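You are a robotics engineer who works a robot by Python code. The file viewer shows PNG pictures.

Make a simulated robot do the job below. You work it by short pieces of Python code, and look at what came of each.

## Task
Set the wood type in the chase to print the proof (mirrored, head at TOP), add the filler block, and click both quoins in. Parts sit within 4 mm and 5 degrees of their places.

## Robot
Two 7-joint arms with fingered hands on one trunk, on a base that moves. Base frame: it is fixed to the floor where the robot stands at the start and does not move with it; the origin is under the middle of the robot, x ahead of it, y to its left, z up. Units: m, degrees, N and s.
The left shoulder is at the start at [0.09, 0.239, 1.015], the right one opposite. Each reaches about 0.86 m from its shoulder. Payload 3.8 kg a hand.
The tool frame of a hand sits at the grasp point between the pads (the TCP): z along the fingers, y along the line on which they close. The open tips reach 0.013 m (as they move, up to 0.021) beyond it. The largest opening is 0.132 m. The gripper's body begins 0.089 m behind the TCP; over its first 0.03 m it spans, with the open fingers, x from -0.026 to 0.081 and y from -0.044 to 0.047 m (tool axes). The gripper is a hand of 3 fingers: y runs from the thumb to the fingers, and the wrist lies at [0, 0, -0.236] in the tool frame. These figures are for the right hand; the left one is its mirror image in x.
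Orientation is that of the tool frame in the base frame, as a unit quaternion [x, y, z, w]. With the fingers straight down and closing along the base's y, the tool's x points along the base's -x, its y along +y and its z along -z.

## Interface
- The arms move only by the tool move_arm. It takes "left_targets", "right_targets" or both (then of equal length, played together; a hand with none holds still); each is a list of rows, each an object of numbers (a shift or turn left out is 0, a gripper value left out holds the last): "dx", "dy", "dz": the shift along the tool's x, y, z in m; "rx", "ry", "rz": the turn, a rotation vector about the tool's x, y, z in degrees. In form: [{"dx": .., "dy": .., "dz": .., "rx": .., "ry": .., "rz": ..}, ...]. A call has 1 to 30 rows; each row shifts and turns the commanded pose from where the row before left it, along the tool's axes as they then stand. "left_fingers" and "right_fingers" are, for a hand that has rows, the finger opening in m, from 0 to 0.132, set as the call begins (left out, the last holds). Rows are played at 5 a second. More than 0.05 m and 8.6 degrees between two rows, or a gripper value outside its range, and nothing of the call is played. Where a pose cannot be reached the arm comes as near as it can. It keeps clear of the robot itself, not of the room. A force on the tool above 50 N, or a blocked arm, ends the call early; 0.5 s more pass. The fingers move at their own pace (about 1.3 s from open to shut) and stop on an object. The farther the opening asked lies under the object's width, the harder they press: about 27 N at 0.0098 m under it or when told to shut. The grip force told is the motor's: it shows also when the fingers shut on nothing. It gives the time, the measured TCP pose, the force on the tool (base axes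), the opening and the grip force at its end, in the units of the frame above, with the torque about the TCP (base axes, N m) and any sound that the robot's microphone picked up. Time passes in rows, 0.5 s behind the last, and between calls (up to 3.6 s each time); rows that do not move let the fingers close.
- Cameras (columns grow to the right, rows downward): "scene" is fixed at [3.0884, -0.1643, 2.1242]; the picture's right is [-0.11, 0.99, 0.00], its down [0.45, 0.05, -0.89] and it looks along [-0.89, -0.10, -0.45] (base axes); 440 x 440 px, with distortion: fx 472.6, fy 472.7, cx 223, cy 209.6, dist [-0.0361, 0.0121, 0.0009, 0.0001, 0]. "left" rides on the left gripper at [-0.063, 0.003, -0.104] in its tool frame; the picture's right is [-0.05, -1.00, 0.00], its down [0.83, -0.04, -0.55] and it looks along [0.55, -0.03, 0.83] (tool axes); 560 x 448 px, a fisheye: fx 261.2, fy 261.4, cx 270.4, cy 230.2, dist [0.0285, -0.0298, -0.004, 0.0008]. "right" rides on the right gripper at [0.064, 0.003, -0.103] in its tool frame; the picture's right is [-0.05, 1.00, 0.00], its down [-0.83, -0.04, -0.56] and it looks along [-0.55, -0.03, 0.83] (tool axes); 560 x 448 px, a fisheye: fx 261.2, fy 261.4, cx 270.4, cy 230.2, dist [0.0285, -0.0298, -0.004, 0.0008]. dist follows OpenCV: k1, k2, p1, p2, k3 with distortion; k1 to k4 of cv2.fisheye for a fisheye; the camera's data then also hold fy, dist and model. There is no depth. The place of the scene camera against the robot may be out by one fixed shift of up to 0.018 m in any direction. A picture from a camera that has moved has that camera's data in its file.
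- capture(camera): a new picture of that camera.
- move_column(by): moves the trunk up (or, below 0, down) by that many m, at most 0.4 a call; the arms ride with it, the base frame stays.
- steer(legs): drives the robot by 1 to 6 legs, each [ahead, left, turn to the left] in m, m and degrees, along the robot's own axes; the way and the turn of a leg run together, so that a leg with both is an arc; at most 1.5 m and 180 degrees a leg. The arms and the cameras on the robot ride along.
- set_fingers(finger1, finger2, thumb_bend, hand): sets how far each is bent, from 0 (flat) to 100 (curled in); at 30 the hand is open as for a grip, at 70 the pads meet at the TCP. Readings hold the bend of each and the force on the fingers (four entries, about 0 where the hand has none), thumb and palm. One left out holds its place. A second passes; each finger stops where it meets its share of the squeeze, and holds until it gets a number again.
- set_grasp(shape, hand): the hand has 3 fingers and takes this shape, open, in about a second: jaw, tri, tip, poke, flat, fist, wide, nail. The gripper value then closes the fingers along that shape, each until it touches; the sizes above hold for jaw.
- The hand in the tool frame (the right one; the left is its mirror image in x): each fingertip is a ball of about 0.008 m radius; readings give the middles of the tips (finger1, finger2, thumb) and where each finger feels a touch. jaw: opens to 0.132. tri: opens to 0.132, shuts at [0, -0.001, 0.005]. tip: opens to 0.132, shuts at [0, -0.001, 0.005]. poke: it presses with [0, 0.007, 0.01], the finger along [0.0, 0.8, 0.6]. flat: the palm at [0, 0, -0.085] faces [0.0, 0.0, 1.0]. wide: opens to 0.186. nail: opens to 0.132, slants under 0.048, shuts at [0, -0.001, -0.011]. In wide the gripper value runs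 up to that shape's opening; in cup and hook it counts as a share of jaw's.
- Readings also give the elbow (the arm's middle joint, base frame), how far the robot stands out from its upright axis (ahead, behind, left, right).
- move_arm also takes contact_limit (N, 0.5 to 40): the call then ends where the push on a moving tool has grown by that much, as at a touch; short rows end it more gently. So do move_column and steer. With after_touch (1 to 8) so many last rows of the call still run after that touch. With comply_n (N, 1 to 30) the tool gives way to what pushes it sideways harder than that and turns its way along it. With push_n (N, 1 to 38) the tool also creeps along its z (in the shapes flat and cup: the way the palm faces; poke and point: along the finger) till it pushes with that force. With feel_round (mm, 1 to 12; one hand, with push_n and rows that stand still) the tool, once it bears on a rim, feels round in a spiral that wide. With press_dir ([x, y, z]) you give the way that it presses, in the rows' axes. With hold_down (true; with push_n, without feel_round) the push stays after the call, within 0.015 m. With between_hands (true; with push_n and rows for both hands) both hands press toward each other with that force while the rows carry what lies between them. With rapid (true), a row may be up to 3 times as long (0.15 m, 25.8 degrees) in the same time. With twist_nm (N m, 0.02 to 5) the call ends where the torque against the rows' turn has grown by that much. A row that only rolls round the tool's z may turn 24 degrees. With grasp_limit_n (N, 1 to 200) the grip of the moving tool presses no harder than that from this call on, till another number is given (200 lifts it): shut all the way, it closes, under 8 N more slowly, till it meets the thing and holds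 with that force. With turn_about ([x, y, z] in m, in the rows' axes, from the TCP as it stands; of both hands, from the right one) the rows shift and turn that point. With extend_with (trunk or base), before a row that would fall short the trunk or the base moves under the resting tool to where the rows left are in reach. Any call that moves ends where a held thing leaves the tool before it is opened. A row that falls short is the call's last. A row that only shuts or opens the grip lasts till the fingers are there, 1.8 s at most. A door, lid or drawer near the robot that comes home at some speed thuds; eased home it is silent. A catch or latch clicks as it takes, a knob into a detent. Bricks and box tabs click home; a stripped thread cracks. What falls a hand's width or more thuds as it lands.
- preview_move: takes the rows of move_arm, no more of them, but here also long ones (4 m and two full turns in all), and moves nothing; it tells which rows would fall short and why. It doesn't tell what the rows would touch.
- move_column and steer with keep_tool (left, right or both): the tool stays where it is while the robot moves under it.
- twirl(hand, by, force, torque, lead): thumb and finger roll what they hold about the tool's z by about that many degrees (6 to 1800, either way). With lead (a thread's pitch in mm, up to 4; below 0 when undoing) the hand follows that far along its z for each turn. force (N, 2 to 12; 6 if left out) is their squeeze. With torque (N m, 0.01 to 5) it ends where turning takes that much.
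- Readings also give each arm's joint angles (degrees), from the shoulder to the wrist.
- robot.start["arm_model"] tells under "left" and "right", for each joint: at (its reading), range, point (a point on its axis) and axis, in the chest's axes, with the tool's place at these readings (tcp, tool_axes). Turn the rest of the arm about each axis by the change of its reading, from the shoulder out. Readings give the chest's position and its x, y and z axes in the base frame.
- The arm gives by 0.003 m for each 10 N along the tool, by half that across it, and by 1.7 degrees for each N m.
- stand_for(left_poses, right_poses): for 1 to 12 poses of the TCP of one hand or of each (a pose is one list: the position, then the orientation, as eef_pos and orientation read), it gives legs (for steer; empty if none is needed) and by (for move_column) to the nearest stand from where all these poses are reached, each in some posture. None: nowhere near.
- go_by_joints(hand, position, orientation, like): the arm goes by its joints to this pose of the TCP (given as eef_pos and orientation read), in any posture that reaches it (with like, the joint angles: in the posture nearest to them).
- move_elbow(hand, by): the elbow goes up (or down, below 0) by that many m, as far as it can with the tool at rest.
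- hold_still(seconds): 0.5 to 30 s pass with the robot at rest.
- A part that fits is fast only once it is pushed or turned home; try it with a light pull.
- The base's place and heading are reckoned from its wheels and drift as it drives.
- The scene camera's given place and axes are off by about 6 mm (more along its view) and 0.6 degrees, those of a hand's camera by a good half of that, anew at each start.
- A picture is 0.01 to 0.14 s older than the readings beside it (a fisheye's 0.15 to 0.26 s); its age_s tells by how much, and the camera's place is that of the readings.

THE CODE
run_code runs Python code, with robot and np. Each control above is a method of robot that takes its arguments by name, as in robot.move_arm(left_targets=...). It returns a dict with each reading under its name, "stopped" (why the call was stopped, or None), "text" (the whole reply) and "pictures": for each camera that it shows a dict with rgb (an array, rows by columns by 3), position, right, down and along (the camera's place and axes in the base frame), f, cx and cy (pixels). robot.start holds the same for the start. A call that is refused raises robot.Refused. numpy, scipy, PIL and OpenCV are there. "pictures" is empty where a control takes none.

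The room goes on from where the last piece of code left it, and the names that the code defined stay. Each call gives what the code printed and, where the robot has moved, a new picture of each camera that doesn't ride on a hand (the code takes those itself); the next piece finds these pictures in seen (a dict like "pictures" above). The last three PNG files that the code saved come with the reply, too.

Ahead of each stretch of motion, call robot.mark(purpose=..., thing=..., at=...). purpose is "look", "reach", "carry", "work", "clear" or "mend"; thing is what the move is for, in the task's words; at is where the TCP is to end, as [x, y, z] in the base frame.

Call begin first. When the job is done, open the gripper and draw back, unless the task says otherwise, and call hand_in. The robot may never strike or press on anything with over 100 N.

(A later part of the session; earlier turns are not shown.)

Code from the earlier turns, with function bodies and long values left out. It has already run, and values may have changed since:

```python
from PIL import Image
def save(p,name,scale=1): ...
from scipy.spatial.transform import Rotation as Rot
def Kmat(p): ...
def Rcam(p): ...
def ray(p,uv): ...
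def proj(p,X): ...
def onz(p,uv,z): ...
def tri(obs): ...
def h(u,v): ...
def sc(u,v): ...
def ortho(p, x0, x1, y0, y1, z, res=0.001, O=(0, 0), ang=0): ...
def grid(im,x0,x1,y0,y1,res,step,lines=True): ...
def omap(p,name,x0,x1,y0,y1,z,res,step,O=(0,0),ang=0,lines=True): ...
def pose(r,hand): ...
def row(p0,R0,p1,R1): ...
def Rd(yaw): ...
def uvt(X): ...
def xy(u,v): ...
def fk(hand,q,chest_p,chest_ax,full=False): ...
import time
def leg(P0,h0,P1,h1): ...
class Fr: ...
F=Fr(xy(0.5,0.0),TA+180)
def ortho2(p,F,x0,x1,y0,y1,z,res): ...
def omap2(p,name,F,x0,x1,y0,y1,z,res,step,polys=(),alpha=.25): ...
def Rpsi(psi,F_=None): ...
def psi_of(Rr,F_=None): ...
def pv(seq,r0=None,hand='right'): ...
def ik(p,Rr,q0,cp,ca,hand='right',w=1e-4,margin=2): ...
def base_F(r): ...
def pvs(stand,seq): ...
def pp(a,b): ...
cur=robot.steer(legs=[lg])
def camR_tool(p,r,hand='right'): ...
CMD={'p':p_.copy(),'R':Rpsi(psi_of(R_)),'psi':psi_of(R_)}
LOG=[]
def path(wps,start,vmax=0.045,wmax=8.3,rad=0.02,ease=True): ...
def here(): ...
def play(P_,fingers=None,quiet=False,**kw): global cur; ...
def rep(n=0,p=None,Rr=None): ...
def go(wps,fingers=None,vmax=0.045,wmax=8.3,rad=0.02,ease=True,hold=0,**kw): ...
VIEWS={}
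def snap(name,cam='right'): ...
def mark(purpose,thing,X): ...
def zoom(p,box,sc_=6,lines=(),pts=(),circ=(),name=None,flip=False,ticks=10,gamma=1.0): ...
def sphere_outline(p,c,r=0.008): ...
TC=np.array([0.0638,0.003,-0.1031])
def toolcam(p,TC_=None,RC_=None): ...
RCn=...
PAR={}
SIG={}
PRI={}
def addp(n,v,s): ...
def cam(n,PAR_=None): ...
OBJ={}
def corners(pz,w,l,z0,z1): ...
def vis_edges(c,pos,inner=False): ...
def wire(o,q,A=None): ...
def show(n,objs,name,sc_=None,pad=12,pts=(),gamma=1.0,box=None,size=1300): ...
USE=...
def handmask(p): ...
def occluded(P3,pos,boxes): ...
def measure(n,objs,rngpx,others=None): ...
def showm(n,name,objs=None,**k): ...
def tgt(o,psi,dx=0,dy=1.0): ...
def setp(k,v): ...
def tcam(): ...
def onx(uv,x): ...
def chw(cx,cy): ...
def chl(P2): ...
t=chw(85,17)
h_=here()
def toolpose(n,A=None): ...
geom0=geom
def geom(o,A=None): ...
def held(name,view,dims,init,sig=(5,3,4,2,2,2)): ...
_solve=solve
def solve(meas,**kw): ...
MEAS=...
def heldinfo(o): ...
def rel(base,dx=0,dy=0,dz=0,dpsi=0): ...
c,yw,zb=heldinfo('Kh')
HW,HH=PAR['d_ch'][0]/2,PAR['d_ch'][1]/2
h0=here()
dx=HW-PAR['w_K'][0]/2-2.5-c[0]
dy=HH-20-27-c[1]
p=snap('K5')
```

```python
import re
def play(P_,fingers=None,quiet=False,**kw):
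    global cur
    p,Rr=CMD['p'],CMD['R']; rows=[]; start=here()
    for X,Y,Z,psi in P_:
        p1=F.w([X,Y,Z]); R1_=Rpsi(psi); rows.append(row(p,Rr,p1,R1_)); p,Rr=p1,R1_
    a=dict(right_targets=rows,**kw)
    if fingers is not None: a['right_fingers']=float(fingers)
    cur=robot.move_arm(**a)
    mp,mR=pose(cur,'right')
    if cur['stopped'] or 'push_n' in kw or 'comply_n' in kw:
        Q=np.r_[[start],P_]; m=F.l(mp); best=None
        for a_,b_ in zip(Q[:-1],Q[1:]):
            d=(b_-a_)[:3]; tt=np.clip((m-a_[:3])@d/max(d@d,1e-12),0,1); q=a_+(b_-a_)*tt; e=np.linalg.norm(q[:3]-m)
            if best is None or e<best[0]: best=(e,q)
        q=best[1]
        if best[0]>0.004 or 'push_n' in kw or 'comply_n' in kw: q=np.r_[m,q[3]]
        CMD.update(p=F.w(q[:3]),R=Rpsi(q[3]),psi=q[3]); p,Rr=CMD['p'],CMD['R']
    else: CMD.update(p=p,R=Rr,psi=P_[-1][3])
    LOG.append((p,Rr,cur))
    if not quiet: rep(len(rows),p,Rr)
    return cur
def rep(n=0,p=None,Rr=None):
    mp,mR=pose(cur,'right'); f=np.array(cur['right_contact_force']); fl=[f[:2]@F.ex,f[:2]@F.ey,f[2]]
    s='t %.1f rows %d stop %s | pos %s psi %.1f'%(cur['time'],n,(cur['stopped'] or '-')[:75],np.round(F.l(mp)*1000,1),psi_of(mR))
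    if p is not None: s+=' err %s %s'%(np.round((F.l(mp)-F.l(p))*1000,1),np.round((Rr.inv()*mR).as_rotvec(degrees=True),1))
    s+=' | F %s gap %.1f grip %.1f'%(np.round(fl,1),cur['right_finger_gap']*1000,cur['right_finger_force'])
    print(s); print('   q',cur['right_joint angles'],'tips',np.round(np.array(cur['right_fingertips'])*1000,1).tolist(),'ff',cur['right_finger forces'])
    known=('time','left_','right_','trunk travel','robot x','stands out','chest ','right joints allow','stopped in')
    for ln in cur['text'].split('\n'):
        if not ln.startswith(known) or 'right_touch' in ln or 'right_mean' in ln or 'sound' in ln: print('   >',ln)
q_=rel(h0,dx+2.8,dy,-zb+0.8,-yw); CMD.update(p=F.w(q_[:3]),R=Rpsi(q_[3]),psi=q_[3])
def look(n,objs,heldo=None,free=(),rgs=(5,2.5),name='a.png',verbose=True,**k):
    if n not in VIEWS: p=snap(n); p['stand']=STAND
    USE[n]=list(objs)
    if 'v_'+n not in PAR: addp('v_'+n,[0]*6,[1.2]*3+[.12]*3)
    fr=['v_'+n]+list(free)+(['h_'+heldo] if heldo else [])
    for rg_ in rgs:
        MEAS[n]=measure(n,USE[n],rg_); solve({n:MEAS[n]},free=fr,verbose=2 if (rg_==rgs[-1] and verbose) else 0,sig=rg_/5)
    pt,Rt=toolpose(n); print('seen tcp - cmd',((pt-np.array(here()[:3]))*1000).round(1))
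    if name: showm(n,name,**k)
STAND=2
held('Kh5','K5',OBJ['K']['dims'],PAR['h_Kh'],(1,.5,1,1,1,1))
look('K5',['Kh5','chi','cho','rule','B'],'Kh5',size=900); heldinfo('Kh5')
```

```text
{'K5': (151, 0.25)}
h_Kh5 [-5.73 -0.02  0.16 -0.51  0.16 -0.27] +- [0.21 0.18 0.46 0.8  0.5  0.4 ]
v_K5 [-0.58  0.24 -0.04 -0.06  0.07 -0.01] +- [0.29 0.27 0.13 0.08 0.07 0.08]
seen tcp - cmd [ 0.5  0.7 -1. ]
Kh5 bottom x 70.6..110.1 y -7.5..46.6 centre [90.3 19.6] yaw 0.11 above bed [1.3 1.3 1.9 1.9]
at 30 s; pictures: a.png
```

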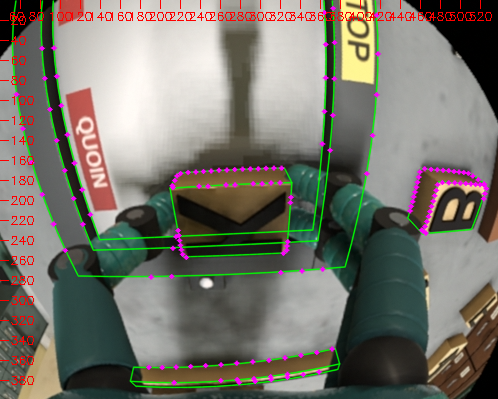

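```python
CMD['tilt']=0.0
def Rfull(psi,tilt): return Rpsi(psi)*Rot.from_euler('x',tilt,degrees=True)
def here():
    q=F.l(CMD['p']); return [q[0],q[1],q[2],CMD['psi'],CMD['tilt']]
def pad5(w): return list(w)+[0.0]*(5-len(w))
def rel(base,dx=0,dy=0,dz=0,dpsi=0,dt=0):
    base=pad5(base); d=chw(dx,dy)-chw(0,0); return [base[0]+d[0],base[1]+d[1],base[2]+dz/1000,base[3]+dpsi,base[4]+dt]
def path(wps,start,vmax=0.045,wmax=8.3,rad=0.02,ease=True):
    pts=np.array([pad5(start)]+[pad5(w) for w in wps],float); dense=[pts[0]]
    for i in range(1,len(pts)-1):
        a,b,c=pts[i-1],pts[i],pts[i+1]
        la=np.linalg.norm((b-a)[:3]); lc=np.linalg.norm((c-b)[:3])
        fa=min(.5 if i>1 else .9,rad/max(la,1e-6)); fc=min(.5 if i<len(pts)-2 else .9,rad/max(lc,1e-6))
        A=b+(a-b)*fa; Cc=b+(c-b)*fc
        for t in np.linspace(0,1,12): dense.append((1-t)**2*A+2*t*(1-t)*b+t*t*Cc)
    dense.append(pts[-1]); dense=np.array(dense)
    d=np.diff(dense,axis=0); cost=np.maximum(np.linalg.norm(d[:,:3],axis=1)/vmax,np.linalg.norm(d[:,3:],axis=1)/wmax)
    S_=np.r_[0,np.cumsum(cost+1e-9)]; T=S_[-1]
    if ease and T>1.2:
        n=int(np.ceil(T+1.0)); w=np.ones(n); w[0]=.6; w[-1]=.4
        if n>30: n=int(np.ceil(T)); w=np.ones(n)
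    else:
        n=max(1,int(np.ceil(T-1e-6))); w=np.ones(n)
    s=np.cumsum(w)/w.sum()*T
    return np.stack([np.interp(s,S_,dense[:,k]) for k in range(5)],1)
def setcmd(q): q=pad5(q); CMD.update(p=F.w(list(q[:3])),R=Rfull(q[3],q[4]),psi=q[3],tilt=q[4])
def play(P_,fingers=None,quiet=False,**kw):
    global cur
    P_=np.array([pad5(w) for w in P_],float)
    p,Rr=CMD['p'],CMD['R']; rows=[]; start=here()
    for X,Y,Z,psi,tl in P_:
        p1=F.w([X,Y,Z]); R1_=Rfull(psi,tl); rows.append(row(p,Rr,p1,R1_)); p,Rr=p1,R1_
    a=dict(right_targets=rows,**kw)
    if fingers is not None: a['right_fingers']=float(fingers)
    cur=robot.move_arm(**a)
    mp,mR=pose(cur,'right'); m=F.l(mp)
    if cur['stopped'] or 'push_n' in kw or 'comply_n' in kw:
        Q=np.r_[[start],P_]; best=None; k=kw.get('after_touch',0); off=np.zeros(5)
        if k: off=Q[-1]-Q[-1-k]; Q=Q[:-k]; m=m-off[:3]
        for a_,b_ in zip(Q[:-1],Q[1:]):
            d=(b_-a_)[:3]; tt=np.clip((m-a_[:3])@d/max(d@d,1e-12),0,1); q=a_+(b_-a_)*tt; e=np.linalg.norm(q[:3]-m)
            if best is None or e<=best[0]: best=(e,q)
        q=best[1]
        if best[0]>0.004 or 'push_n' in kw or 'comply_n' in kw: q=np.r_[m,q[3:]]
        setcmd(q+off)
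    else: setcmd(P_[-1])
    LOG.append((CMD['p'],CMD['R'],cur))
    if not quiet: rep(len(rows),CMD['p'],CMD['R'])
    return cur
h0=here()
mark('work','wood type K',rel(h0,0,22,4))
play([rel(h0,0,0,-1.2),rel(h0,0,0,-1.2),rel(h0,0,0,1.5,0,-2),rel(h0,0,1.5,4.2,0,-4),rel(h0,0,7,4.2,0,-4),rel(h0,0,13,4.2,0,-4),rel(h0,0,18,4.2,0,-4)],fingers=0.059)
go([rel(here(),0,9)],vmax=0.0015,ease=False,contact_limit=2.0)
p=snap('K6'); p['stand']=2
zoom(p,(120,120,440,300),4,name='a.png')
```

```text
t 31.7 rows 7 stop - | pos [ 77.9 213.5 886.5] psi 87.1 err [0.  0.8 0. ] [-0.4 -0.3  0.2] | F [-0.1 -0.4  1.6] gap 57.9 grip 0.1
   q [136.9, 42.4, -84.7, 99.1, 104.3, -84.5, 82.0] tips [[11.9, 37.0, 4.9], [-12.5, 36.9, 4.3], [-0.6, -37.9, 4.2]] ff [1.3, 0.3, 0.0, 0.0, 0.1, 0.0]
   > right_touch: [[0.0122, 0.0367, 0.0139], -, -]
t 32.9 rows 6 stop stopped in row 3 (right hand): the force on the tool changed by as much as  | pos [ 79.1 217.1 886.9] psi 87.1 err [ 1.  -0.   0.4] [-0.4 -0.3  0.2] | F [ 0.3 -0.1  0.1] gap 58.4 grip 0.1
   q [136.8, 42.2, -84.7, 98.5, 104.3, -84.6, 81.6] tips [[11.5, 37.6, 5.0], [-12.5, 36.9, 4.3], [-0.6, -37.9, 4.2]] ff [0.2, 0.3, 0.0, 0.0, 0.1, 0.0]
at 33 s; pictures: scene, a.png
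```

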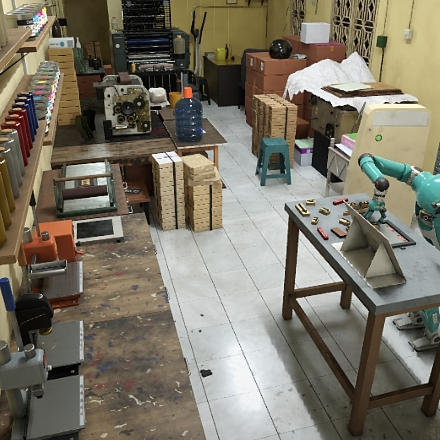

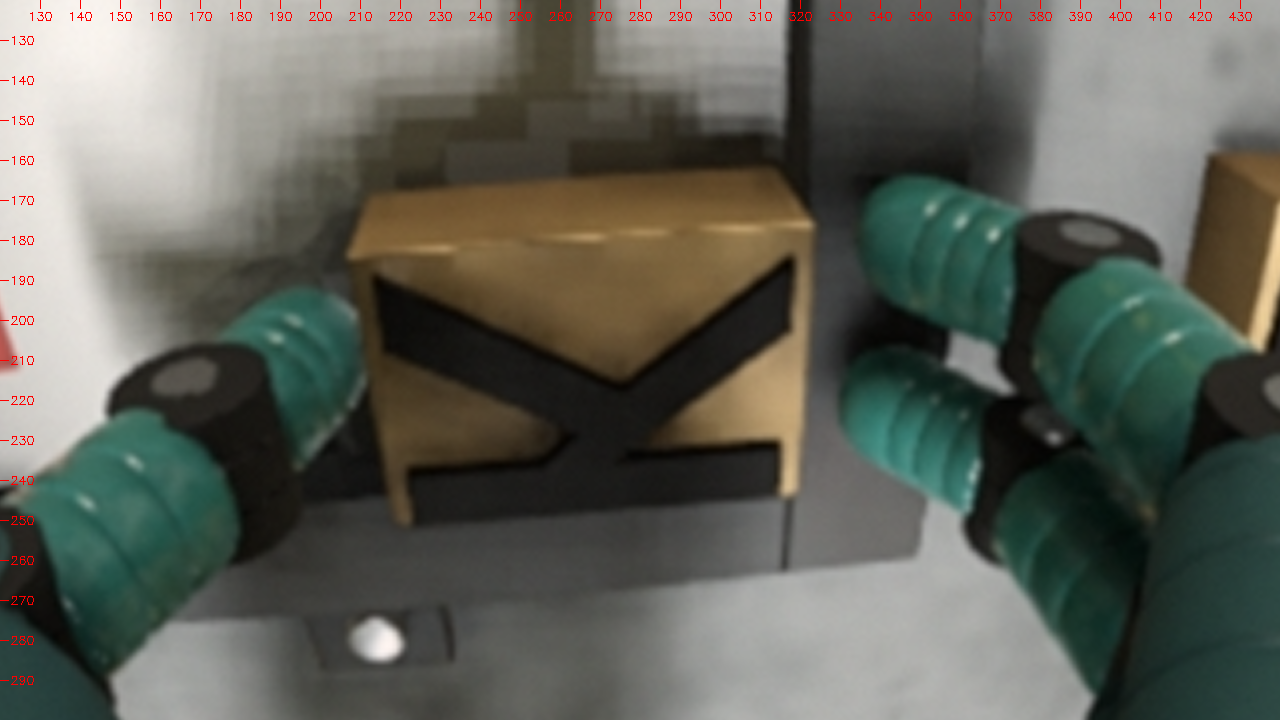

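```python
def inch(o,cx,cy,yaw=0,dims=None):
    n=o+'c'; OBJ[n]=dict(col='tan',dims=dims or OBJ[o]['dims'],inch=True); addp('p_'+n,[*(chw(cx,cy)*1000),PAR['p_ch'][2]+yaw],[5,5,4]); return n
occ0=occluded
def occluded(P3,pos,boxes):
    d=PAR['d_ch']; zt=PAR['zt'][0]; a=PAR['p_ch'][2]; oc=occ0(P3,pos,boxes)
    # hidden behind the chase's walls
    zw=(zt+d[3])/1000; low=P3[:,2]<zw-0.002; cl=chl(P3); ins=(np.abs(cl[:,0])<d[0]/2+1)&(np.abs(cl[:,1])<d[1]/2+1)
    t=(zw-P3[:,2])/(pos[2]-P3[:,2]); cw=chl(P3+(pos-P3)*t[:,None])
    return oc|(low&ins&((np.abs(cw[:,0])>d[0]/2)|(np.abs(cw[:,1])>d[1]/2)))
def chinfo(n):
    c=geom(n); cc=chl(c[4:]); print(n,'x %.1f..%.1f y %.1f..%.1f yaw %.1f'%(cc[:,0].min(),cc[:,0].max(),cc[:,1].min(),cc[:,1].max(),(PAR['p_'+n][2]-PAR['p_ch'][2]+90)%180-90),' (walls %.1f %.1f)'%(PAR['d_ch'][0]/2,PAR['d_ch'][1]/2))
inch('K',90.5,38)
look('K6',['Kc','chi','cho','rule','B'],free=['p_Kc'],box=(60,60,520,330)); chinfo('Kc')
```

```text
{'K6': (167, 0.28)}
p_Kc [ 84.48 213.89  86.63] +- [0.2  0.18 0.33]
v_K6 [-1.03  0.12 -1.08 -0.06  0.08 -0.  ] +- [0.26 0.26 0.16 0.08 0.07 0.07]
seen tcp - cmd [ 1.1 -1.5 -0.1]
Kc x 70.6..110.6 y 10.9..65.4 yaw -0.7  (walls 110.4 66.2)
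at 33 s; pictures: a.png
```

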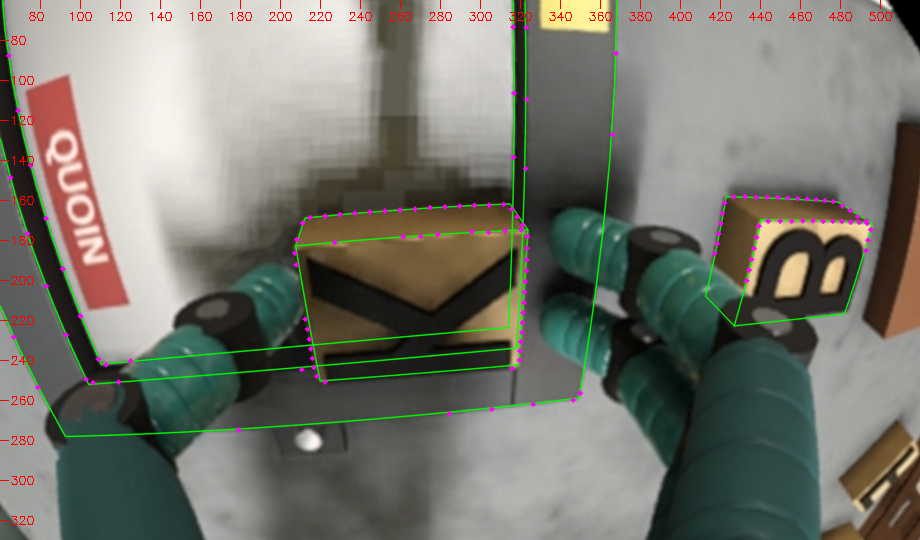

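```python
h0=here(); g=tgt('E',81.7,0,0.3)
mark('reach','wood type E',(*g,0.8795))
go([rel(h0,0,-2,33,0,4),(g[0]-0.01,g[1]+0.004,0.922,81.7),(*g,0.908,81.7)],rad=0.02,hold=1)
look('E0',['E','R','rule','q1'],free=['p_E','w_E'],box=(100,60,500,330))
```

```text
t 34.8 rows 9 stop - | pos [333.7  98.6 907. ] psi 81.4 err [-1.6 -2.7 -1. ] [-0.   0.1  0.3] | F [-0.3 -0.2 -0.7] gap 58.3 grip 0.0
   q [130.5, 94.2, -79.1, 131.6, 112.3, -90.4, 68.8] tips [[11.5, 36.9, 5.1], [-12.5, 36.9, 4.3], [-0.6, -37.9, 4.2]] ff [0.1, 0.0, 0.0, 0.1, 0.1, 0.0]
{'E0': (152, 0.28)}
p_E [334.63 100.19 261.69] +- [0.2  0.21 0.39]
w_E [33.05] +- [0.25]
v_E0 [ 3.88  0.38  4.82 -0.08 -0.05  0.06] +- [0.31 0.34 0.3  0.1  0.11 0.08]
seen tcp - cmd [-6.  -1.7  4.7]
at 35 s; pictures: scene, a.png
```

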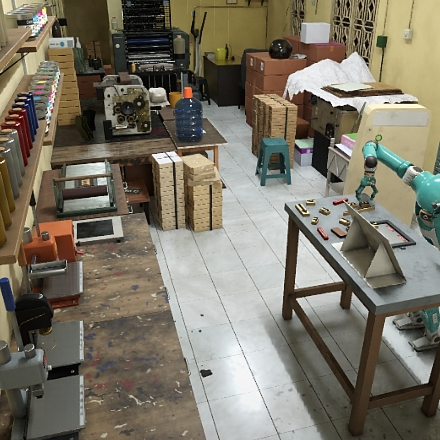

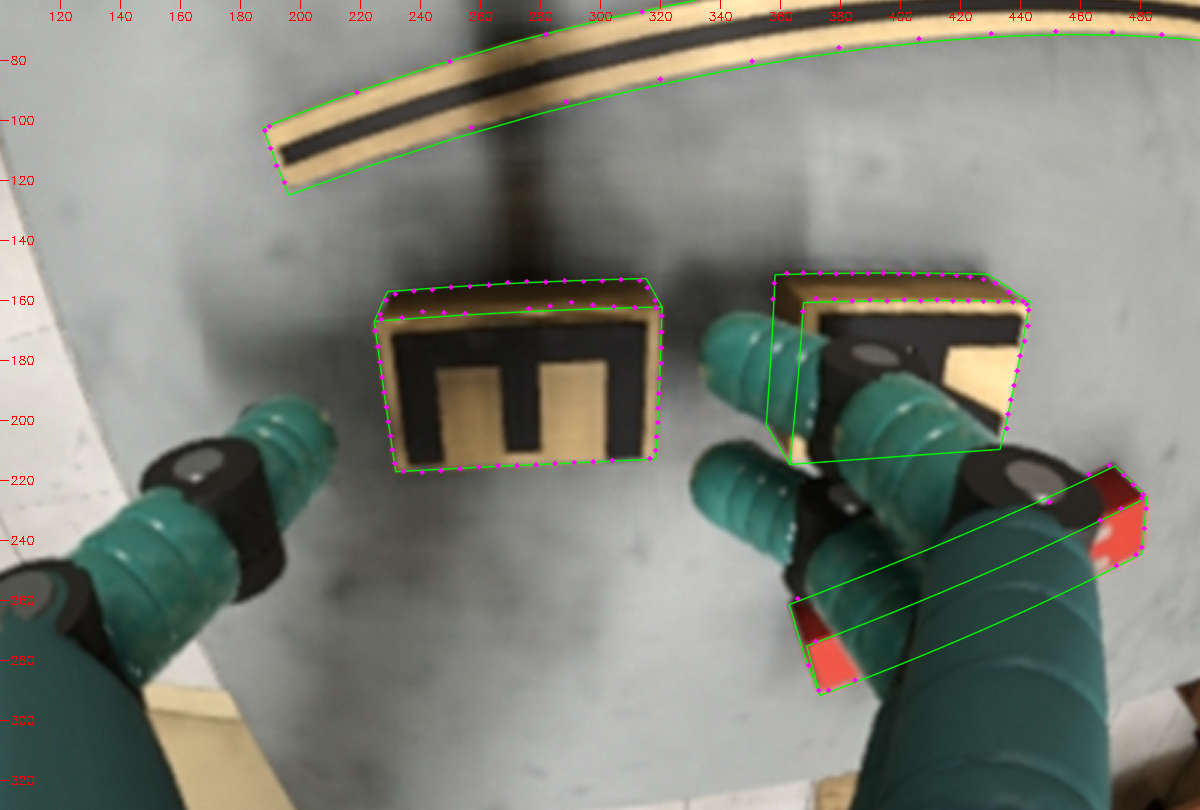

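```python
p=snap('E0b'); p['stand']=2; print(F.l(p['position'])-F.l(VIEWS['E0']['position']),p['age_s'])
addp('v_E0b',[0]*6,[2]*3+[.12]*3); PAR['v_E0b'][:]=PAR['v_E0']*.5
look('E0b',['E','R','rule','q1'],free=['p_E','w_E'],box=(100,60,500,330),rgs=(7,4,2.5))
```

```text
[0. 0. 0.] 0.239
{'E0b': (152, 0.25)}
p_E [334.63 100.16 261.62] +- [0.2  0.21 0.38]
w_E [33.14] +- [0.25]
v_E0b [ 4.02  0.27  4.99 -0.03 -0.02  0.04] +- [0.32 0.35 0.31 0.1  0.11 0.08]
seen tcp - cmd [-6.1 -1.6  4.9]
at 35 s; pictures: a.png
```

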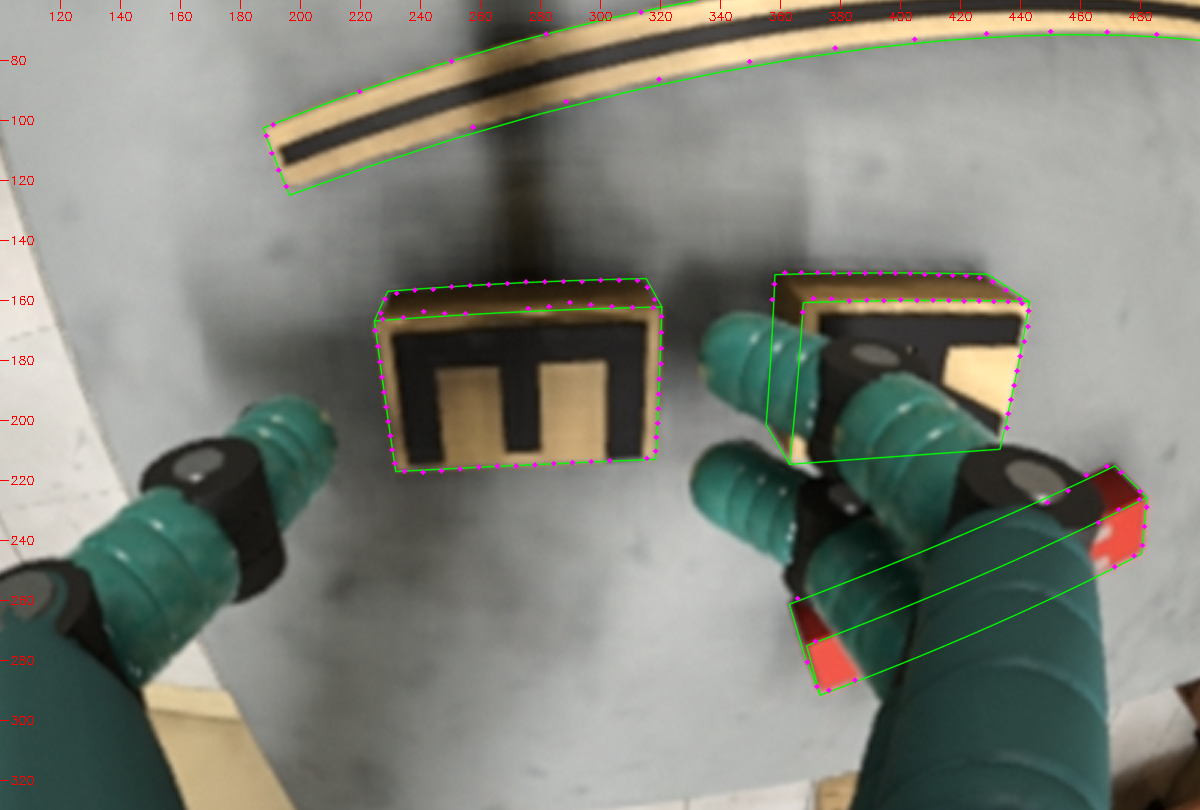

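```python
def wait(s=0.5):
    global cur
    cur=robot.hold_still(seconds=s); rep(0,CMD['p'],CMD['R'])
wait()
for n in ['E0','E0b']: USE.pop(n); MEAS.pop(n)
look('E1',['E','R','rule','q1'],free=['p_E','w_E'],box=(100,60,500,330),rgs=(6,4,2.5))
```

```text
t 35.3 rows 0 stop - | pos [333.4  98.8 907.2] psi 81.4 err [-1.9 -2.5 -0.8] [-0.  -0.   0.3] | F [-0.2 -0.7  0.9] gap 58.3 grip 0.1
   q [130.5, 94.0, -79.1, 131.5, 112.3, -90.5, 68.9] tips [[11.5, 36.9, 5.1], [-12.5, 36.9, 4.3], [-0.6, -37.9, 4.2]] ff [0.0, 0.0, 0.0, 0.1, 0.0, 0.0]
   > right_mean force: [0.29, 0.28, 0.12]
{'E1': (154, 0.23)}
p_E [334.68 100.15 261.86] +- [0.19 0.2  0.37]
w_E [33.19] +- [0.24]
v_E1 [-0.09 -0.27  0.41 -0.02 -0.02 -0.05] +- [0.3  0.32 0.29 0.1  0.11 0.07]
seen tcp - cmd [-2.4 -2.5  0.5]
at 35 s; pictures: scene, a.png
```

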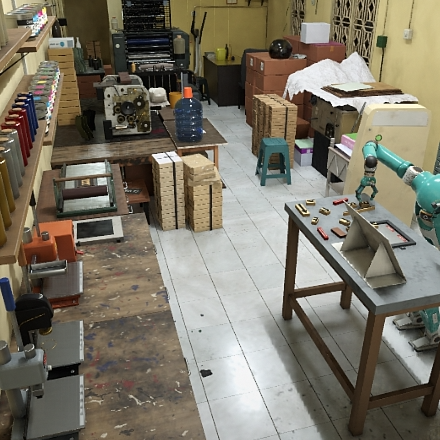

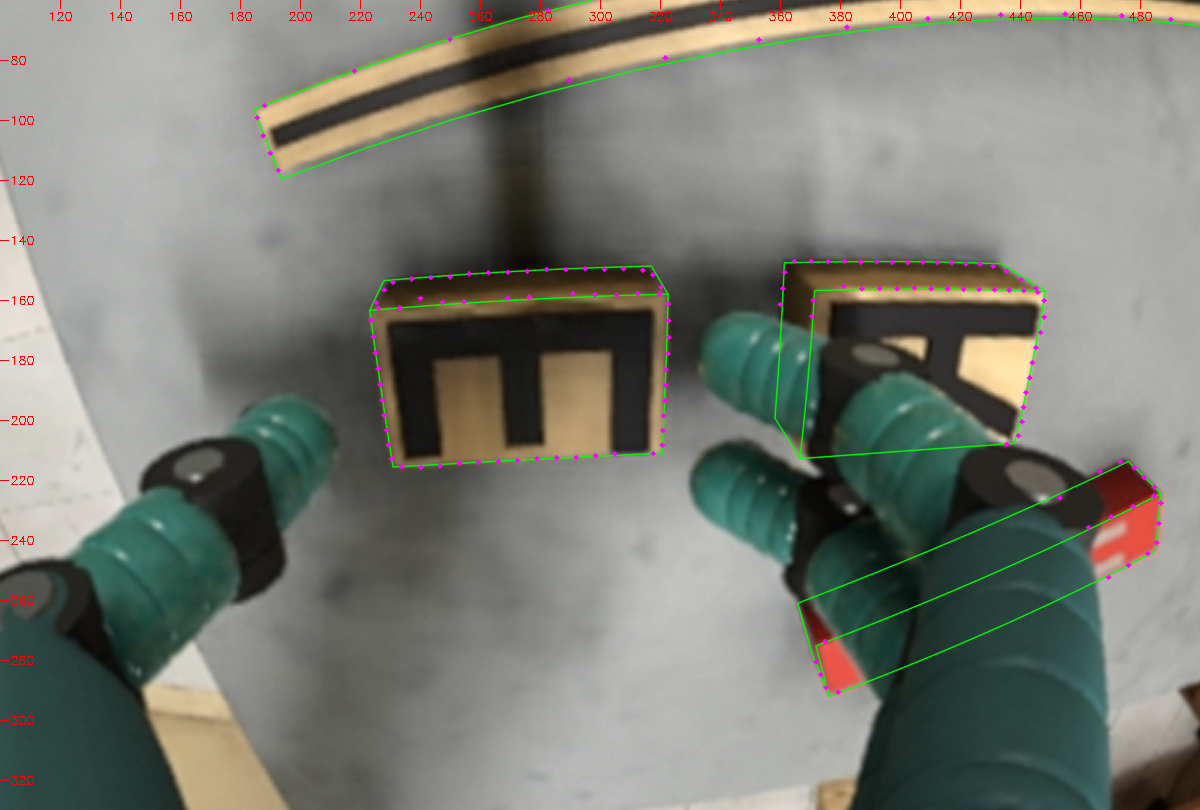

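```python
def sync(n):
    pt,Rt=toolpose(n); h_=here(); y=Rt[:,1]; ps=np.degrees(np.arctan2(y[1],y[0])); ps+=360*round((h_[3]-ps)/360)
    setcmd([*pt,h_[3]+0.5*(ps-h_[3]),h_[4]])
sync('E1'); ps=PAR['p_E'][2]-180; g=tgt('E',ps,0,0.2)
go([(*g,0.902,ps),(*g,0.8795,ps)],vmax=0.005,rad=0.003,ease=False,contact_limit=3.0)
if not cur['stopped']:
    go([here()],fingers=0.044,grasp_limit_n=12,hold=1)
    p=snap('E2'); p['stand']=2; zoom(p,(150,120,450,280),4,name='b.png')
```

```text
t 37.0 rows 6 stop - | pos [336.9  99.8 878.7] psi 81.9 err [ 2.2 -0.6 -0.8] [-0.1 -0.   0. ] | F [-0.2 -0.7  0. ] gap 58.3 grip 0.1
   q [126.5, 94.3, -80.6, 133.1, 107.9, -86.8, 68.3] tips [[11.5, 36.9, 5.1], [-12.5, 36.9, 4.3], [-0.6, -37.9, 4.2]] ff [0.0, 0.0, 0.0, 0.0, 0.0, 0.1]
t 38.2 rows 2 stop - | pos [337.1  99.8 878.5] psi 81.9 err [ 2.4 -0.5 -1. ] [-0.1 -0.   0. ] | F [-0.4  0.1 -0.6] gap 49.7 grip 11.9
   q [126.5, 94.3, -80.6, 133.0, 107.9, -86.8, 68.2] tips [[12.4, 32.7, 5.4], [-11.8, 33.3, 4.5], [0.2, -33.1, 3.2]] ff [5.1, 5.2, 0.0, 0.0, 10.5, 0.1]
   > right_mean force: [0.34, -0.18, 0.01]
   > right_touch: [[0.0122, 0.0268, 0.0051], [-0.0116, 0.027, 0.0049], [0.0008, -0.0269, 0.0043]]
at 38 s; pictures: scene, b.png
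```

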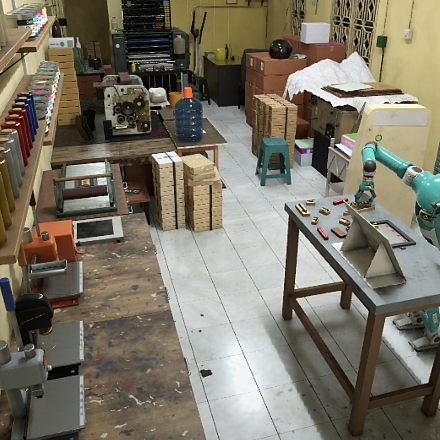

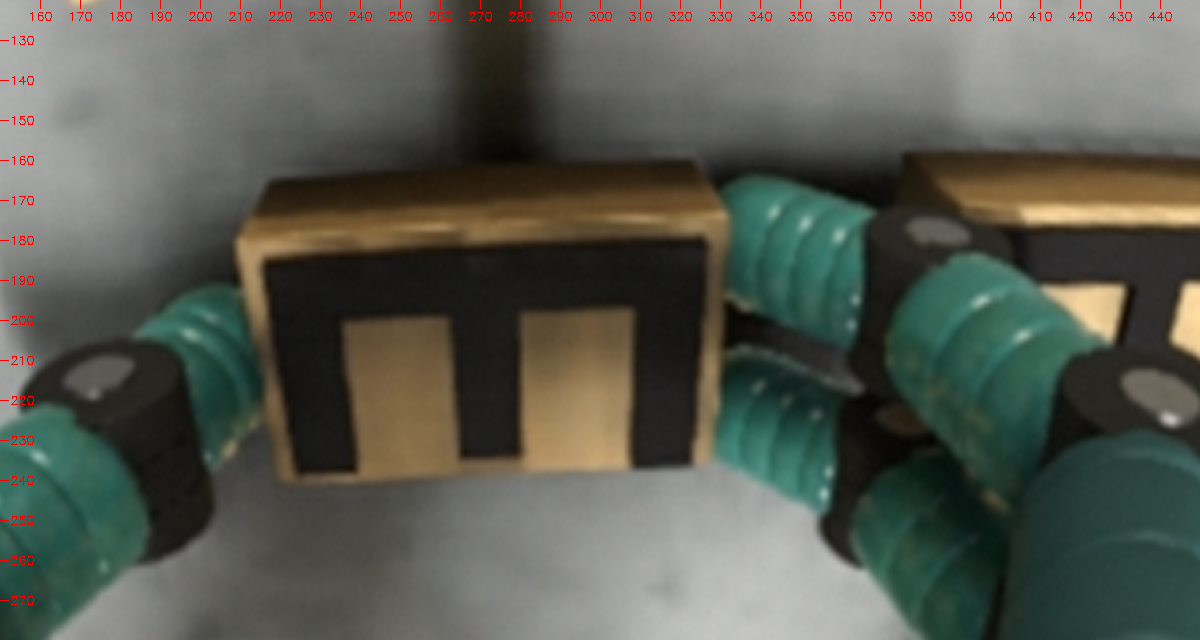

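```python
held('Eh2','E2',OBJ['E']['dims'],(0,0,0,0,0,0),(5,.4,1.5,2,2,2))
look('E2',['Eh2','R','rule'],'Eh2',name=None)
wE=PAR['w_E'][0]; t=chw(70.8-wE/2-2.5,HH-20-27); pc=PAR['p_ch'][2]+180
mark('carry','wood type E',(*t,0.881))
h_=here()
P_=path([(h_[0],h_[1],0.918,h_[3]+4),(t[0]+0.01,t[1]-0.003,0.925,pc-8),(*t,0.906,pc)],h_,rad=0.02,ease=False)
print(len(P_)); play(np.r_[P_,[P_[-1]]*min(3,30-len(P_))])
held('Eh','E3',OBJ['E']['dims'],PAR['h_Eh2'],(1.5,.4,1,1.5,1.5,1.5))
look('E3',['Eh','Kc','chi','cho'],'Eh',box=(60,0,500,400),rgs=(7,4,2.5)); heldinfo('Eh')
```

```text
{'E2': (111, 0.22)}
h_Eh2 [ 1.68  0.21 -0.04 -0.01 -0.65 -0.39] +- [0.2  0.18 0.38 1.04 0.53 0.49]
v_E2 [-0.85 -0.22 -0.7   0.02  0.01 -0.02] +- [0.25 0.32 0.26 0.11 0.12 0.08]
seen tcp - cmd [ 1.7  0.2 -0.8]
23
t 43.5 rows 26 stop - | pos [ 45.  196.1 903.8] psi 267.3 err [ 0.2 -0.7 -2.2] [ 0.1  0.1 -0. ] | F [-0.1  0.1  0.2] gap 49.8 grip 11.8
   q [128.4, 34.9, -69.1, 93.6, 100.8, -97.9, -95.1] tips [[12.4, 32.7, 5.4], [-11.8, 33.3, 4.5], [0.2, -33.1, 3.2]] ff [5.4, 5.2, 0.0, 0.1, 10.5, 0.0]
   > right_mean force: [0.06, 0.33, -0.1]
   > right_touch: [[0.0128, 0.0268, 0.0059], [-0.0126, 0.027, 0.0057], [-0.0004, -0.0268, 0.0039]]
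{'E3': (178, 0.15)}
h_Eh [ 1.47  0.19  0.42  0.3  -0.66 -0.54] +- [0.35 0.19 0.4  1.02 1.35 0.56]
v_E3 [-1.23 -0.99 -1.03  0.04  0.05 -0.04] +- [0.22 0.3  0.21 0.1  0.06 0.05]
seen tcp - cmd [ 2.6 -0.6 -3.3]
Eh bottom x 38.6..72.4 y -8.5..45.9 centre [55.5 18.7] yaw 0.61 above bed [22.7 23.2 22.8 22.4]
at 44 s; pictures: scene, a.png
```

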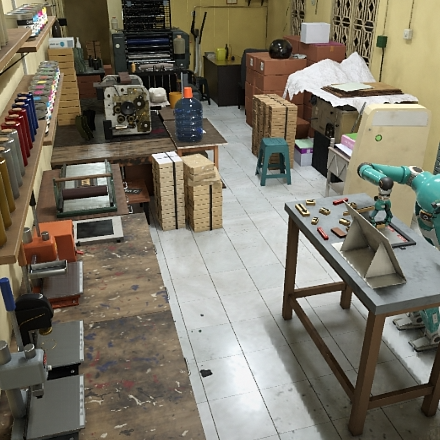

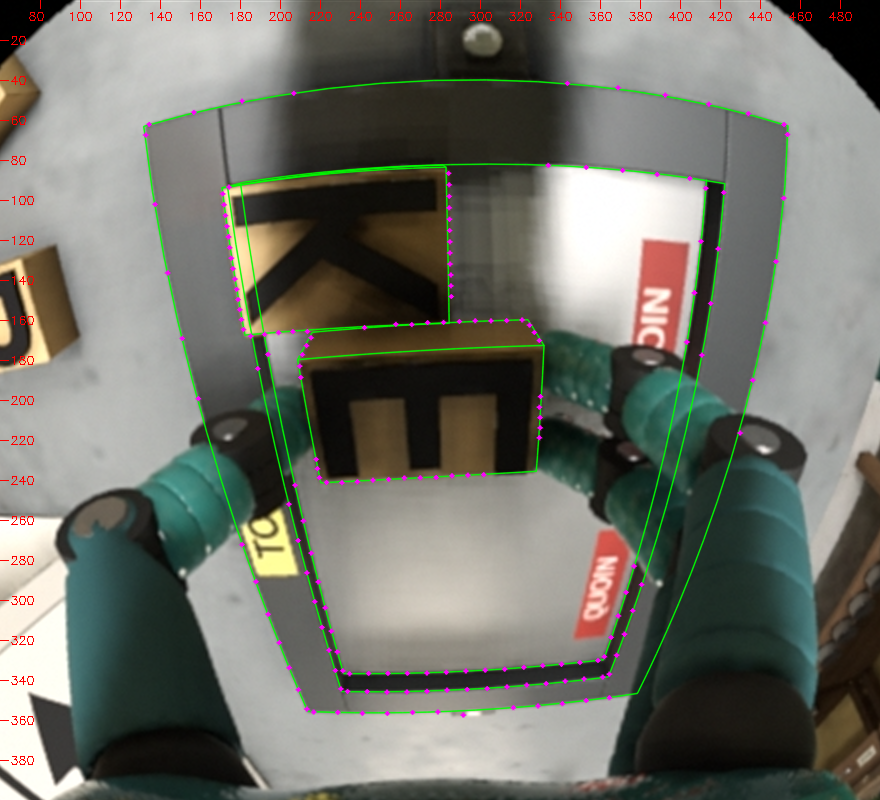

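```python
SIG['v_K2b'][:3]=3
GV=['K0','R2','L2','R1','R0','L0','L1','K1','K2b','K4','K5','K6','E1','E2','E3']
PAR['w_U'][:]=37; PAR['p_U'][:]=(328,367.5,27)
t0=time.time()
MEAS={n:measure(n,USE[n],2.5*(.7 if n in('R0','R1','R2','L1','L2') else 1)) for n in GV}
solve(MEAS,verbose=2,sig=.5); print(time.time()-t0)
heldinfo('Eh'); chinfo('Kc')
```

```text
{'K0': (299, 0.17), 'R2': (351, 0.24), 'L2': (96, 0.18), 'R1': (277, 0.28), 'R0': (194, 0.27), 'L0': (134, 0.11), 'L1': (42, 0.13), 'K1': (109, 0.18), 'K2b': (88, 0.15), 'K4': (200, 0.13), 'K5': (152, 0.18), 'K6': (168, 0.18), 'E1': (154, 0.21), 'E2': (111, 0.12), 'E3': (178, 0.1)}
he_right [-3.84 -1.16 -2.17 -0.17  0.31 -0.  ] +- [0.45 0.28 0.53 0.06 0.08 0.11]
he_left [ 2.62  2.2   1.28 -0.05 -0.26  0.19] +- [1.82 1.37 1.28 0.25 0.15 0.17]
st0 [13.88  1.54 -2.54] +- [1.39 1.52 0.15]
st1 [ 3.91 -1.82 -0.52] +- [1.36 1.4  0.15]
st2 [ 0. -0.  0.] +- [0. 0. 0.]
zt [860.24] +- [0.46]
ht [18.5] +- [0.11]
ll [54.38] +- [0.15]
p_K [461.45 138.68 188.92] +- [0.61 0.69 0.3 ]
w_K [39.59] +- [0.24]
p_E [334.52 100.31 261.85] +- [0.48 0.52 0.36]
w_E [33.38] +- [0.18]
p_R [346.05 182.37 263.4 ] +- [0.49 0.54 0.28]
w_R [36.01] +- [0.28]
p_A [456.86 396.69  68.14] +- [0.89 1.03 1.07]
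w_A [41.84] +- [0.74]
p_U [326.54 369.22  26.69] +- [0.87 0.99 2.22]
w_U [29.39] +- [1.5]
p_L [172.78 331.79  27.84] +- [1.03 0.87 1.93]
w_L [31.21] +- [1.05]
p_B [ 86.97 338.15  87.62] +- [0.66 0.62 0.32]
w_B [34.88] +- [0.45]
p_F [235.35 482.23 322.01] +- [1.33 1.24 3.14]
w_F [28.51] +- [1.61]
p_rule [270.21 175.    94.95] +- [0.45 0.5  0.16]
d_rule [ 12.33 218.08] +- [0.16 0.68]
p_arrow [379.73 489.34 174.99] +- [1.13 0.98 0.63]
d_arrow [ 43.37 130.36] +- [0.99 1.17]
p_fill [ 79.75 421.87 184.94] +- [0.89 0.86 0.55]
d_fill [41.68 88.72 15.36] +- [0.64 0.95 0.35]
d_q [ 21.76 109.03  16.9 ] +- [0.22 0.49 0.25]
p_q1 [416.55 215.08 103.88] +- [0.56 0.68 0.2 ]
p_q2 [ 95.91 509.89 173.07] +- [1.27 1.06 0.89]
p_ch [ -8.33 180.02  87.23] +- [0.58 0.59 0.13]
d_ch [220.34 132.01  21.88  12.99   2.3 ] +- [0.55 0.32 0.11 0.31 0.32]
p_Kold [428.65  56.47 195.24] +- [0.74 0.72 0.74]
v_K0 [ 0.23  0.12  0.04  0.05 -0.02 -0.01] +- [0.63 0.66 0.52 0.08 0.07 0.07]
v_R2 [ 1.03  0.49 -0.25  0.   -0.07  0.03] +- [0.74 0.67 0.62 0.08 0.08 0.07]
v_L2 [-0.02  0.92  0.04  0.07 -0.01 -0.05] +- [0.87 0.86 0.84 0.11 0.1  0.1 ]
v_R1 [ 0.1   0.06  0.41  0.01  0.02 -0.01] +- [0.93 0.92 0.74 0.09 0.09 0.11]
v_R0 [-0.72 -0.07  0.02  0.02  0.01  0.05] +- [0.89 0.9  0.79 0.1  0.09 0.11]
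v_L0 [ 0.7   0.03 -0.25  0.   -0.06  0.01] +- [0.89 0.9  0.84 0.1  0.11 0.11]
v_L1 [-0.08 -0.03  0.1  -0.01  0.01  0.01] +- [0.94 0.92 0.92 0.11 0.11 0.11]
p_K0 [435.5   73.83 193.71] +- [0.59 0.66 0.41]
v_K1 [ 0.54 -0.16 -0.17  0.01 -0.06 -0.02] +- [0.66 0.66 0.53 0.11 0.1  0.1 ]
v_K2b [-0.53  2.32  0.97  0.04  0.03  0.02] +- [0.71 0.73 0.6  0.11 0.11 0.11]
h_Kh [-6.36 -0.17  0.69 -0.66  0.26 -0.06] +- [0.46 0.22 0.53 1.1  0.63 0.51]
v_K4 [-0.69 -1.24  0.84  0.01  0.08 -0.02] +- [0.56 0.52 0.39 0.08 0.08 0.08]
h_Kh5 [-6.06 -0.08  0.21 -0.51  0.14 -0.24] +- [0.45 0.25 0.58 0.81 0.49 0.42]
v_K5 [-0.19  0.36  0.18  0.02  0.05  0.01] +- [0.57 0.54 0.4  0.09 0.08 0.08]
p_Kc [ 83.71 213.45  86.53] +- [0.52 0.5  0.27]
v_K6 [-0.63  0.33 -0.77 -0.01  0.05  0.02] +- [0.56 0.53 0.4  0.08 0.08 0.08]
v_E1 [ 0.18 -0.38  0.52  0.02 -0.04 -0.  ] +- [0.61 0.57 0.47 0.1  0.11 0.08]
h_Eh2 [ 1.36  0.16  0.06 -0.   -0.69 -0.33] +- [0.46 0.24 0.59 1.05 0.55 0.51]
v_E2 [-0.58 -0.17 -0.75  0.02  0.    0.  ] +- [0.6  0.58 0.47 0.11 0.12 0.09]
h_Eh [ 1.16  0.15  0.49  0.32 -0.7  -0.48] +- [0.52 0.24 0.56 1.03 1.36 0.58]
v_E3 [-0.6  -0.48 -0.62  0.01  0.02 -0.03] +- [0.75 0.67 0.41 0.1  0.08 0.07]
27.05281090736389
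Eh bottom x 37.9..71.9 y -8.7..46.0 centre [54.9 18.6] yaw 0.62 above bed [21.6 22.1 21.7 21.2]
Kc x 70.2..110.4 y 10.4..65.3 yaw -0.7  (walls 110.2 66.0)
at 44 s; pictures: none, as the robot has not moved
```

```python
def HWH(): return PAR['d_ch'][0]/2,PAR['d_ch'][1]/2
def lower_and_butt(hn,w,xright,gap=3.0,ycen=None,above=0.6):
    c,yw,zb=heldinfo(hn); HW,HH=HWH(); ycen=HH-20.5-27 if ycen is None else ycen
    h0=here(); dx=xright-w/2-gap-c[0]; dy=ycen-c[1]
    a=rel(h0,dx,dy,-zb+19.5,-yw); b=rel(h0,dx,dy,-zb+above,-yw)
    P_=np.r_[path([a,b],h0,vmax=0.005,rad=0.002,ease=False),path([rel(b,gap+3.5)],b,vmax=0.001,ease=False)]
    play(P_,contact_limit=2.0)
lower_and_butt('Eh',PAR['w_E'][0],70.6)
held('Eh4','E4',OBJ['E']['dims'],PAR['h_Eh'],(1,.4,1,1.5,1.5,1.5))
look('E4',['Eh4','Kc','chi','cho'],'Eh4',free=['p_Kc'],box=(120,40,460,380)); heldinfo('Eh4'); chinfo('Kc')
```

```text
Eh bottom x 37.9..71.9 y -8.7..46.0 centre [54.9 18.6] yaw 0.62 above bed [21.6 22.1 21.7 21.2]
t 46.3 rows 12 stop stopped in row 11 (right hand): the force on the tool changed by as much as | pos [ 44.7 197.2 884.4] psi 266.9 err [ 0.   0.5 -1. ] [ 0.1  0.  -0.3] | F [-2.9 -0.2 -0.2] gap 49.8 grip 12.2
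   q [127.5, 35.0, -71.0, 94.7, 99.7, -95.6, -94.4] tips [[12.4, 32.7, 5.4], [-11.8, 33.3, 4.5], [0.2, -33.1, 3.2]] ff [5.2, 5.3, 0.1, 0.0, 10.7, 0.1]
   > right_touch: [[0.011, 0.0275, 0.0058], [-0.0125, 0.0274, 0.0056], [-0.0002, -0.0275, 0.0045]]
{'E4': (164, 0.17)}
p_Kc [ 83.7  213.57  86.91] +- [0.31 0.17 0.44]
h_Eh4 [ 0.89  0.01  0.74  0.84 -1.18 -0.58] +- [0.29 0.19 0.45 1.03 1.02 0.61]
v_E4 [-0.55  0.42 -0.46  0.05  0.01 -0.08] +- [0.22 0.29 0.17 0.09 0.06 0.06]
seen tcp - cmd [ 1.1 -0.3 -1.8]
Eh4 bottom x 36.9..70.5 y -8.1..46.5 centre [53.7 19.2] yaw 0.25 above bed [1.9 2.7 1.8 1.1]
Kc x 70.4..110.2 y 10.7..65.3 yaw -0.3  (walls 110.2 66.0)
at 46 s; pictures: scene, a.png
```

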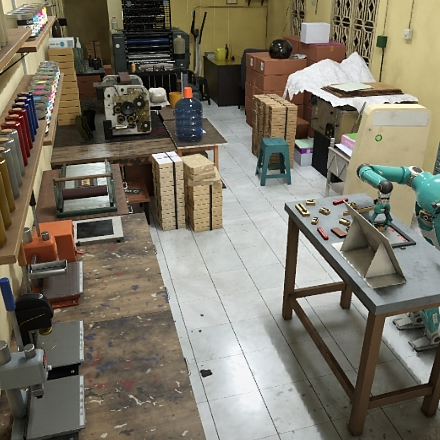

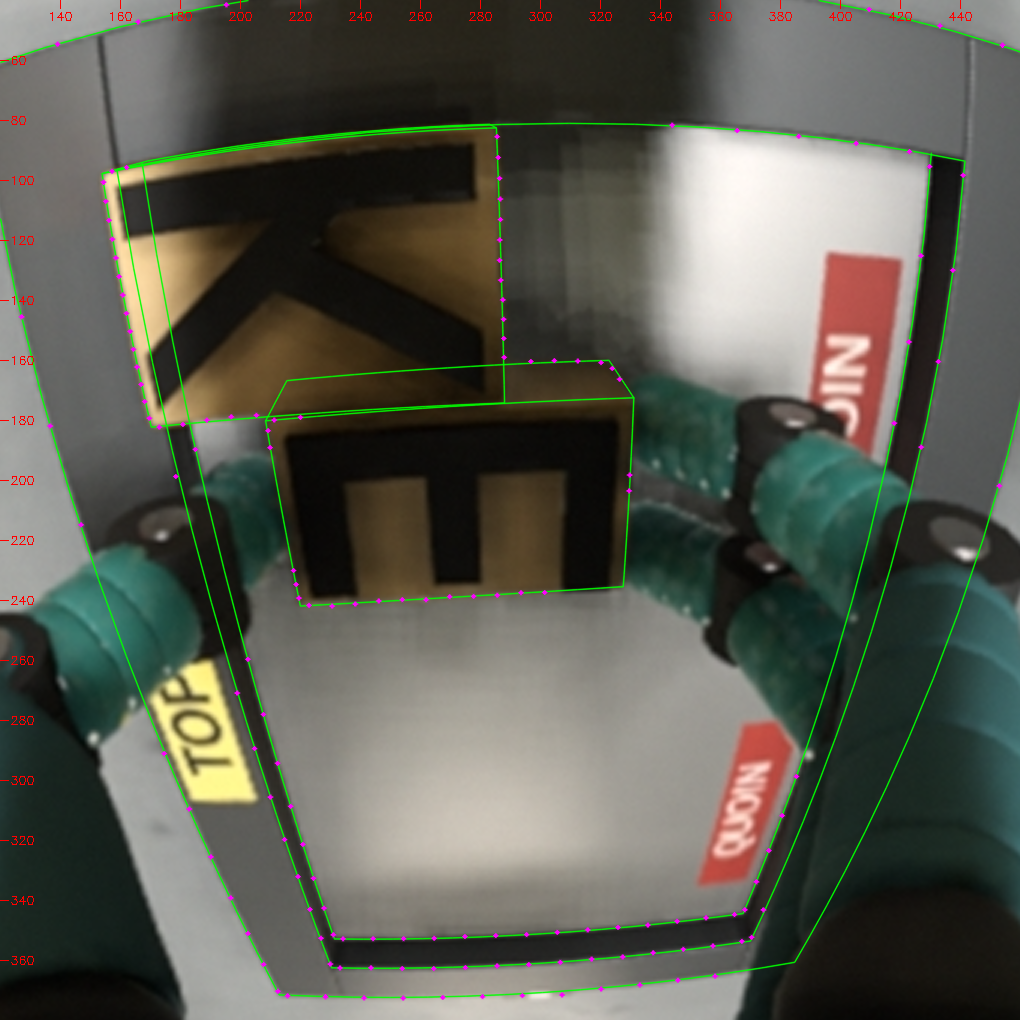

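```python
def release_and_push(zb,ygap,sgn=1,lift=5.0,tilt=3.0,thing=''):
    h0=here(); mark('work',thing,rel(h0,0,ygap+2.5,lift-zb))
    play([rel(h0,0,0,-zb),rel(h0,0,0,-zb),rel(h0,0,0,-zb+lift*.6,0,sgn*tilt*.6),rel(h0,0,2,-zb+lift,0,sgn*tilt),rel(h0,0,8,-zb+lift,0,sgn*tilt),rel(h0,0,ygap-5,-zb+lift,0,sgn*tilt)],fingers=0.059)
    h1=here()
    play([rel(h1,0,d) for d in [3,5,6.5,7.7,8.9,10.1,11.3,12.5]],contact_limit=2.5)
release_and_push(1.6,19.5,thing='wood type E')
inch('E',53.7,38.5)
look('E5',['Ec','Kc','chi','cho'],free=['p_Kc','p_Ec'],box=(120,40,460,380),size=900); chinfo('Ec'); chinfo('Kc')
```

```text
t 47.8 rows 6 stop - | pos [ 46.5 214.  887.7] psi 266.7 err [ 1.1  2.8 -1.1] [-0.   0.1 -0. ] | F [-0.  -0.9  0.4] gap 58.3 grip 0.1
   q [128.0, 35.0, -71.3, 93.8, 97.2, -95.3, -95.3] tips [[11.9, 36.5, 4.3], [-10.8, 36.8, 5.1], [-0.4, -37.2, 4.3]] ff [0.0, 0.1, 0.0, 0.0, 0.0, 0.0]
t 50.0 rows 8 stop stopped in row 8 (right hand): the force on the tool changed by as much as  | pos [ 47.8 220.6 888.1] psi 266.8 err [ 2.  -0.1 -0.7] [ 0.   0.  -0.2] | F [ 0.  -2.1  0.3] gap 59.6 grip 0.1
   q [127.9, 34.6, -71.3, 91.8, 96.8, -95.5, -97.1] tips [[11.4, 37.7, 5.5], [-12.3, 39.6, 4.6], [-0.4, -37.2, 4.3]] ff [1.2, 1.3, 0.0, 0.1, 0.0, 0.0]
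   > right_touch: [[0.011, 0.032, 0.0063], [-0.0119, 0.0314, 0.0058], -]
{'E5': (149, 0.13)}
p_Kc [ 83.63 213.22  87.21] +- [0.27 0.17 0.33]
p_Ec [ 47.64 216.18  87.34] +- [0.25 0.18 0.5 ]
v_E5 [-1.26 -0.67 -0.01 -0.03  0.09  0.03] +- [0.23 0.3  0.18 0.09 0.06 0.06]
seen tcp - cmd [ 1.5 -0.3 -1.9]
Ec x 37.4..70.9 y 11.6..66.0 yaw 0.1  (walls 110.2 66.0)
Kc x 70.4..110.1 y 10.4..64.8 yaw -0.0  (walls 110.2 66.0)
at 50 s; pictures: scene, a.png
```

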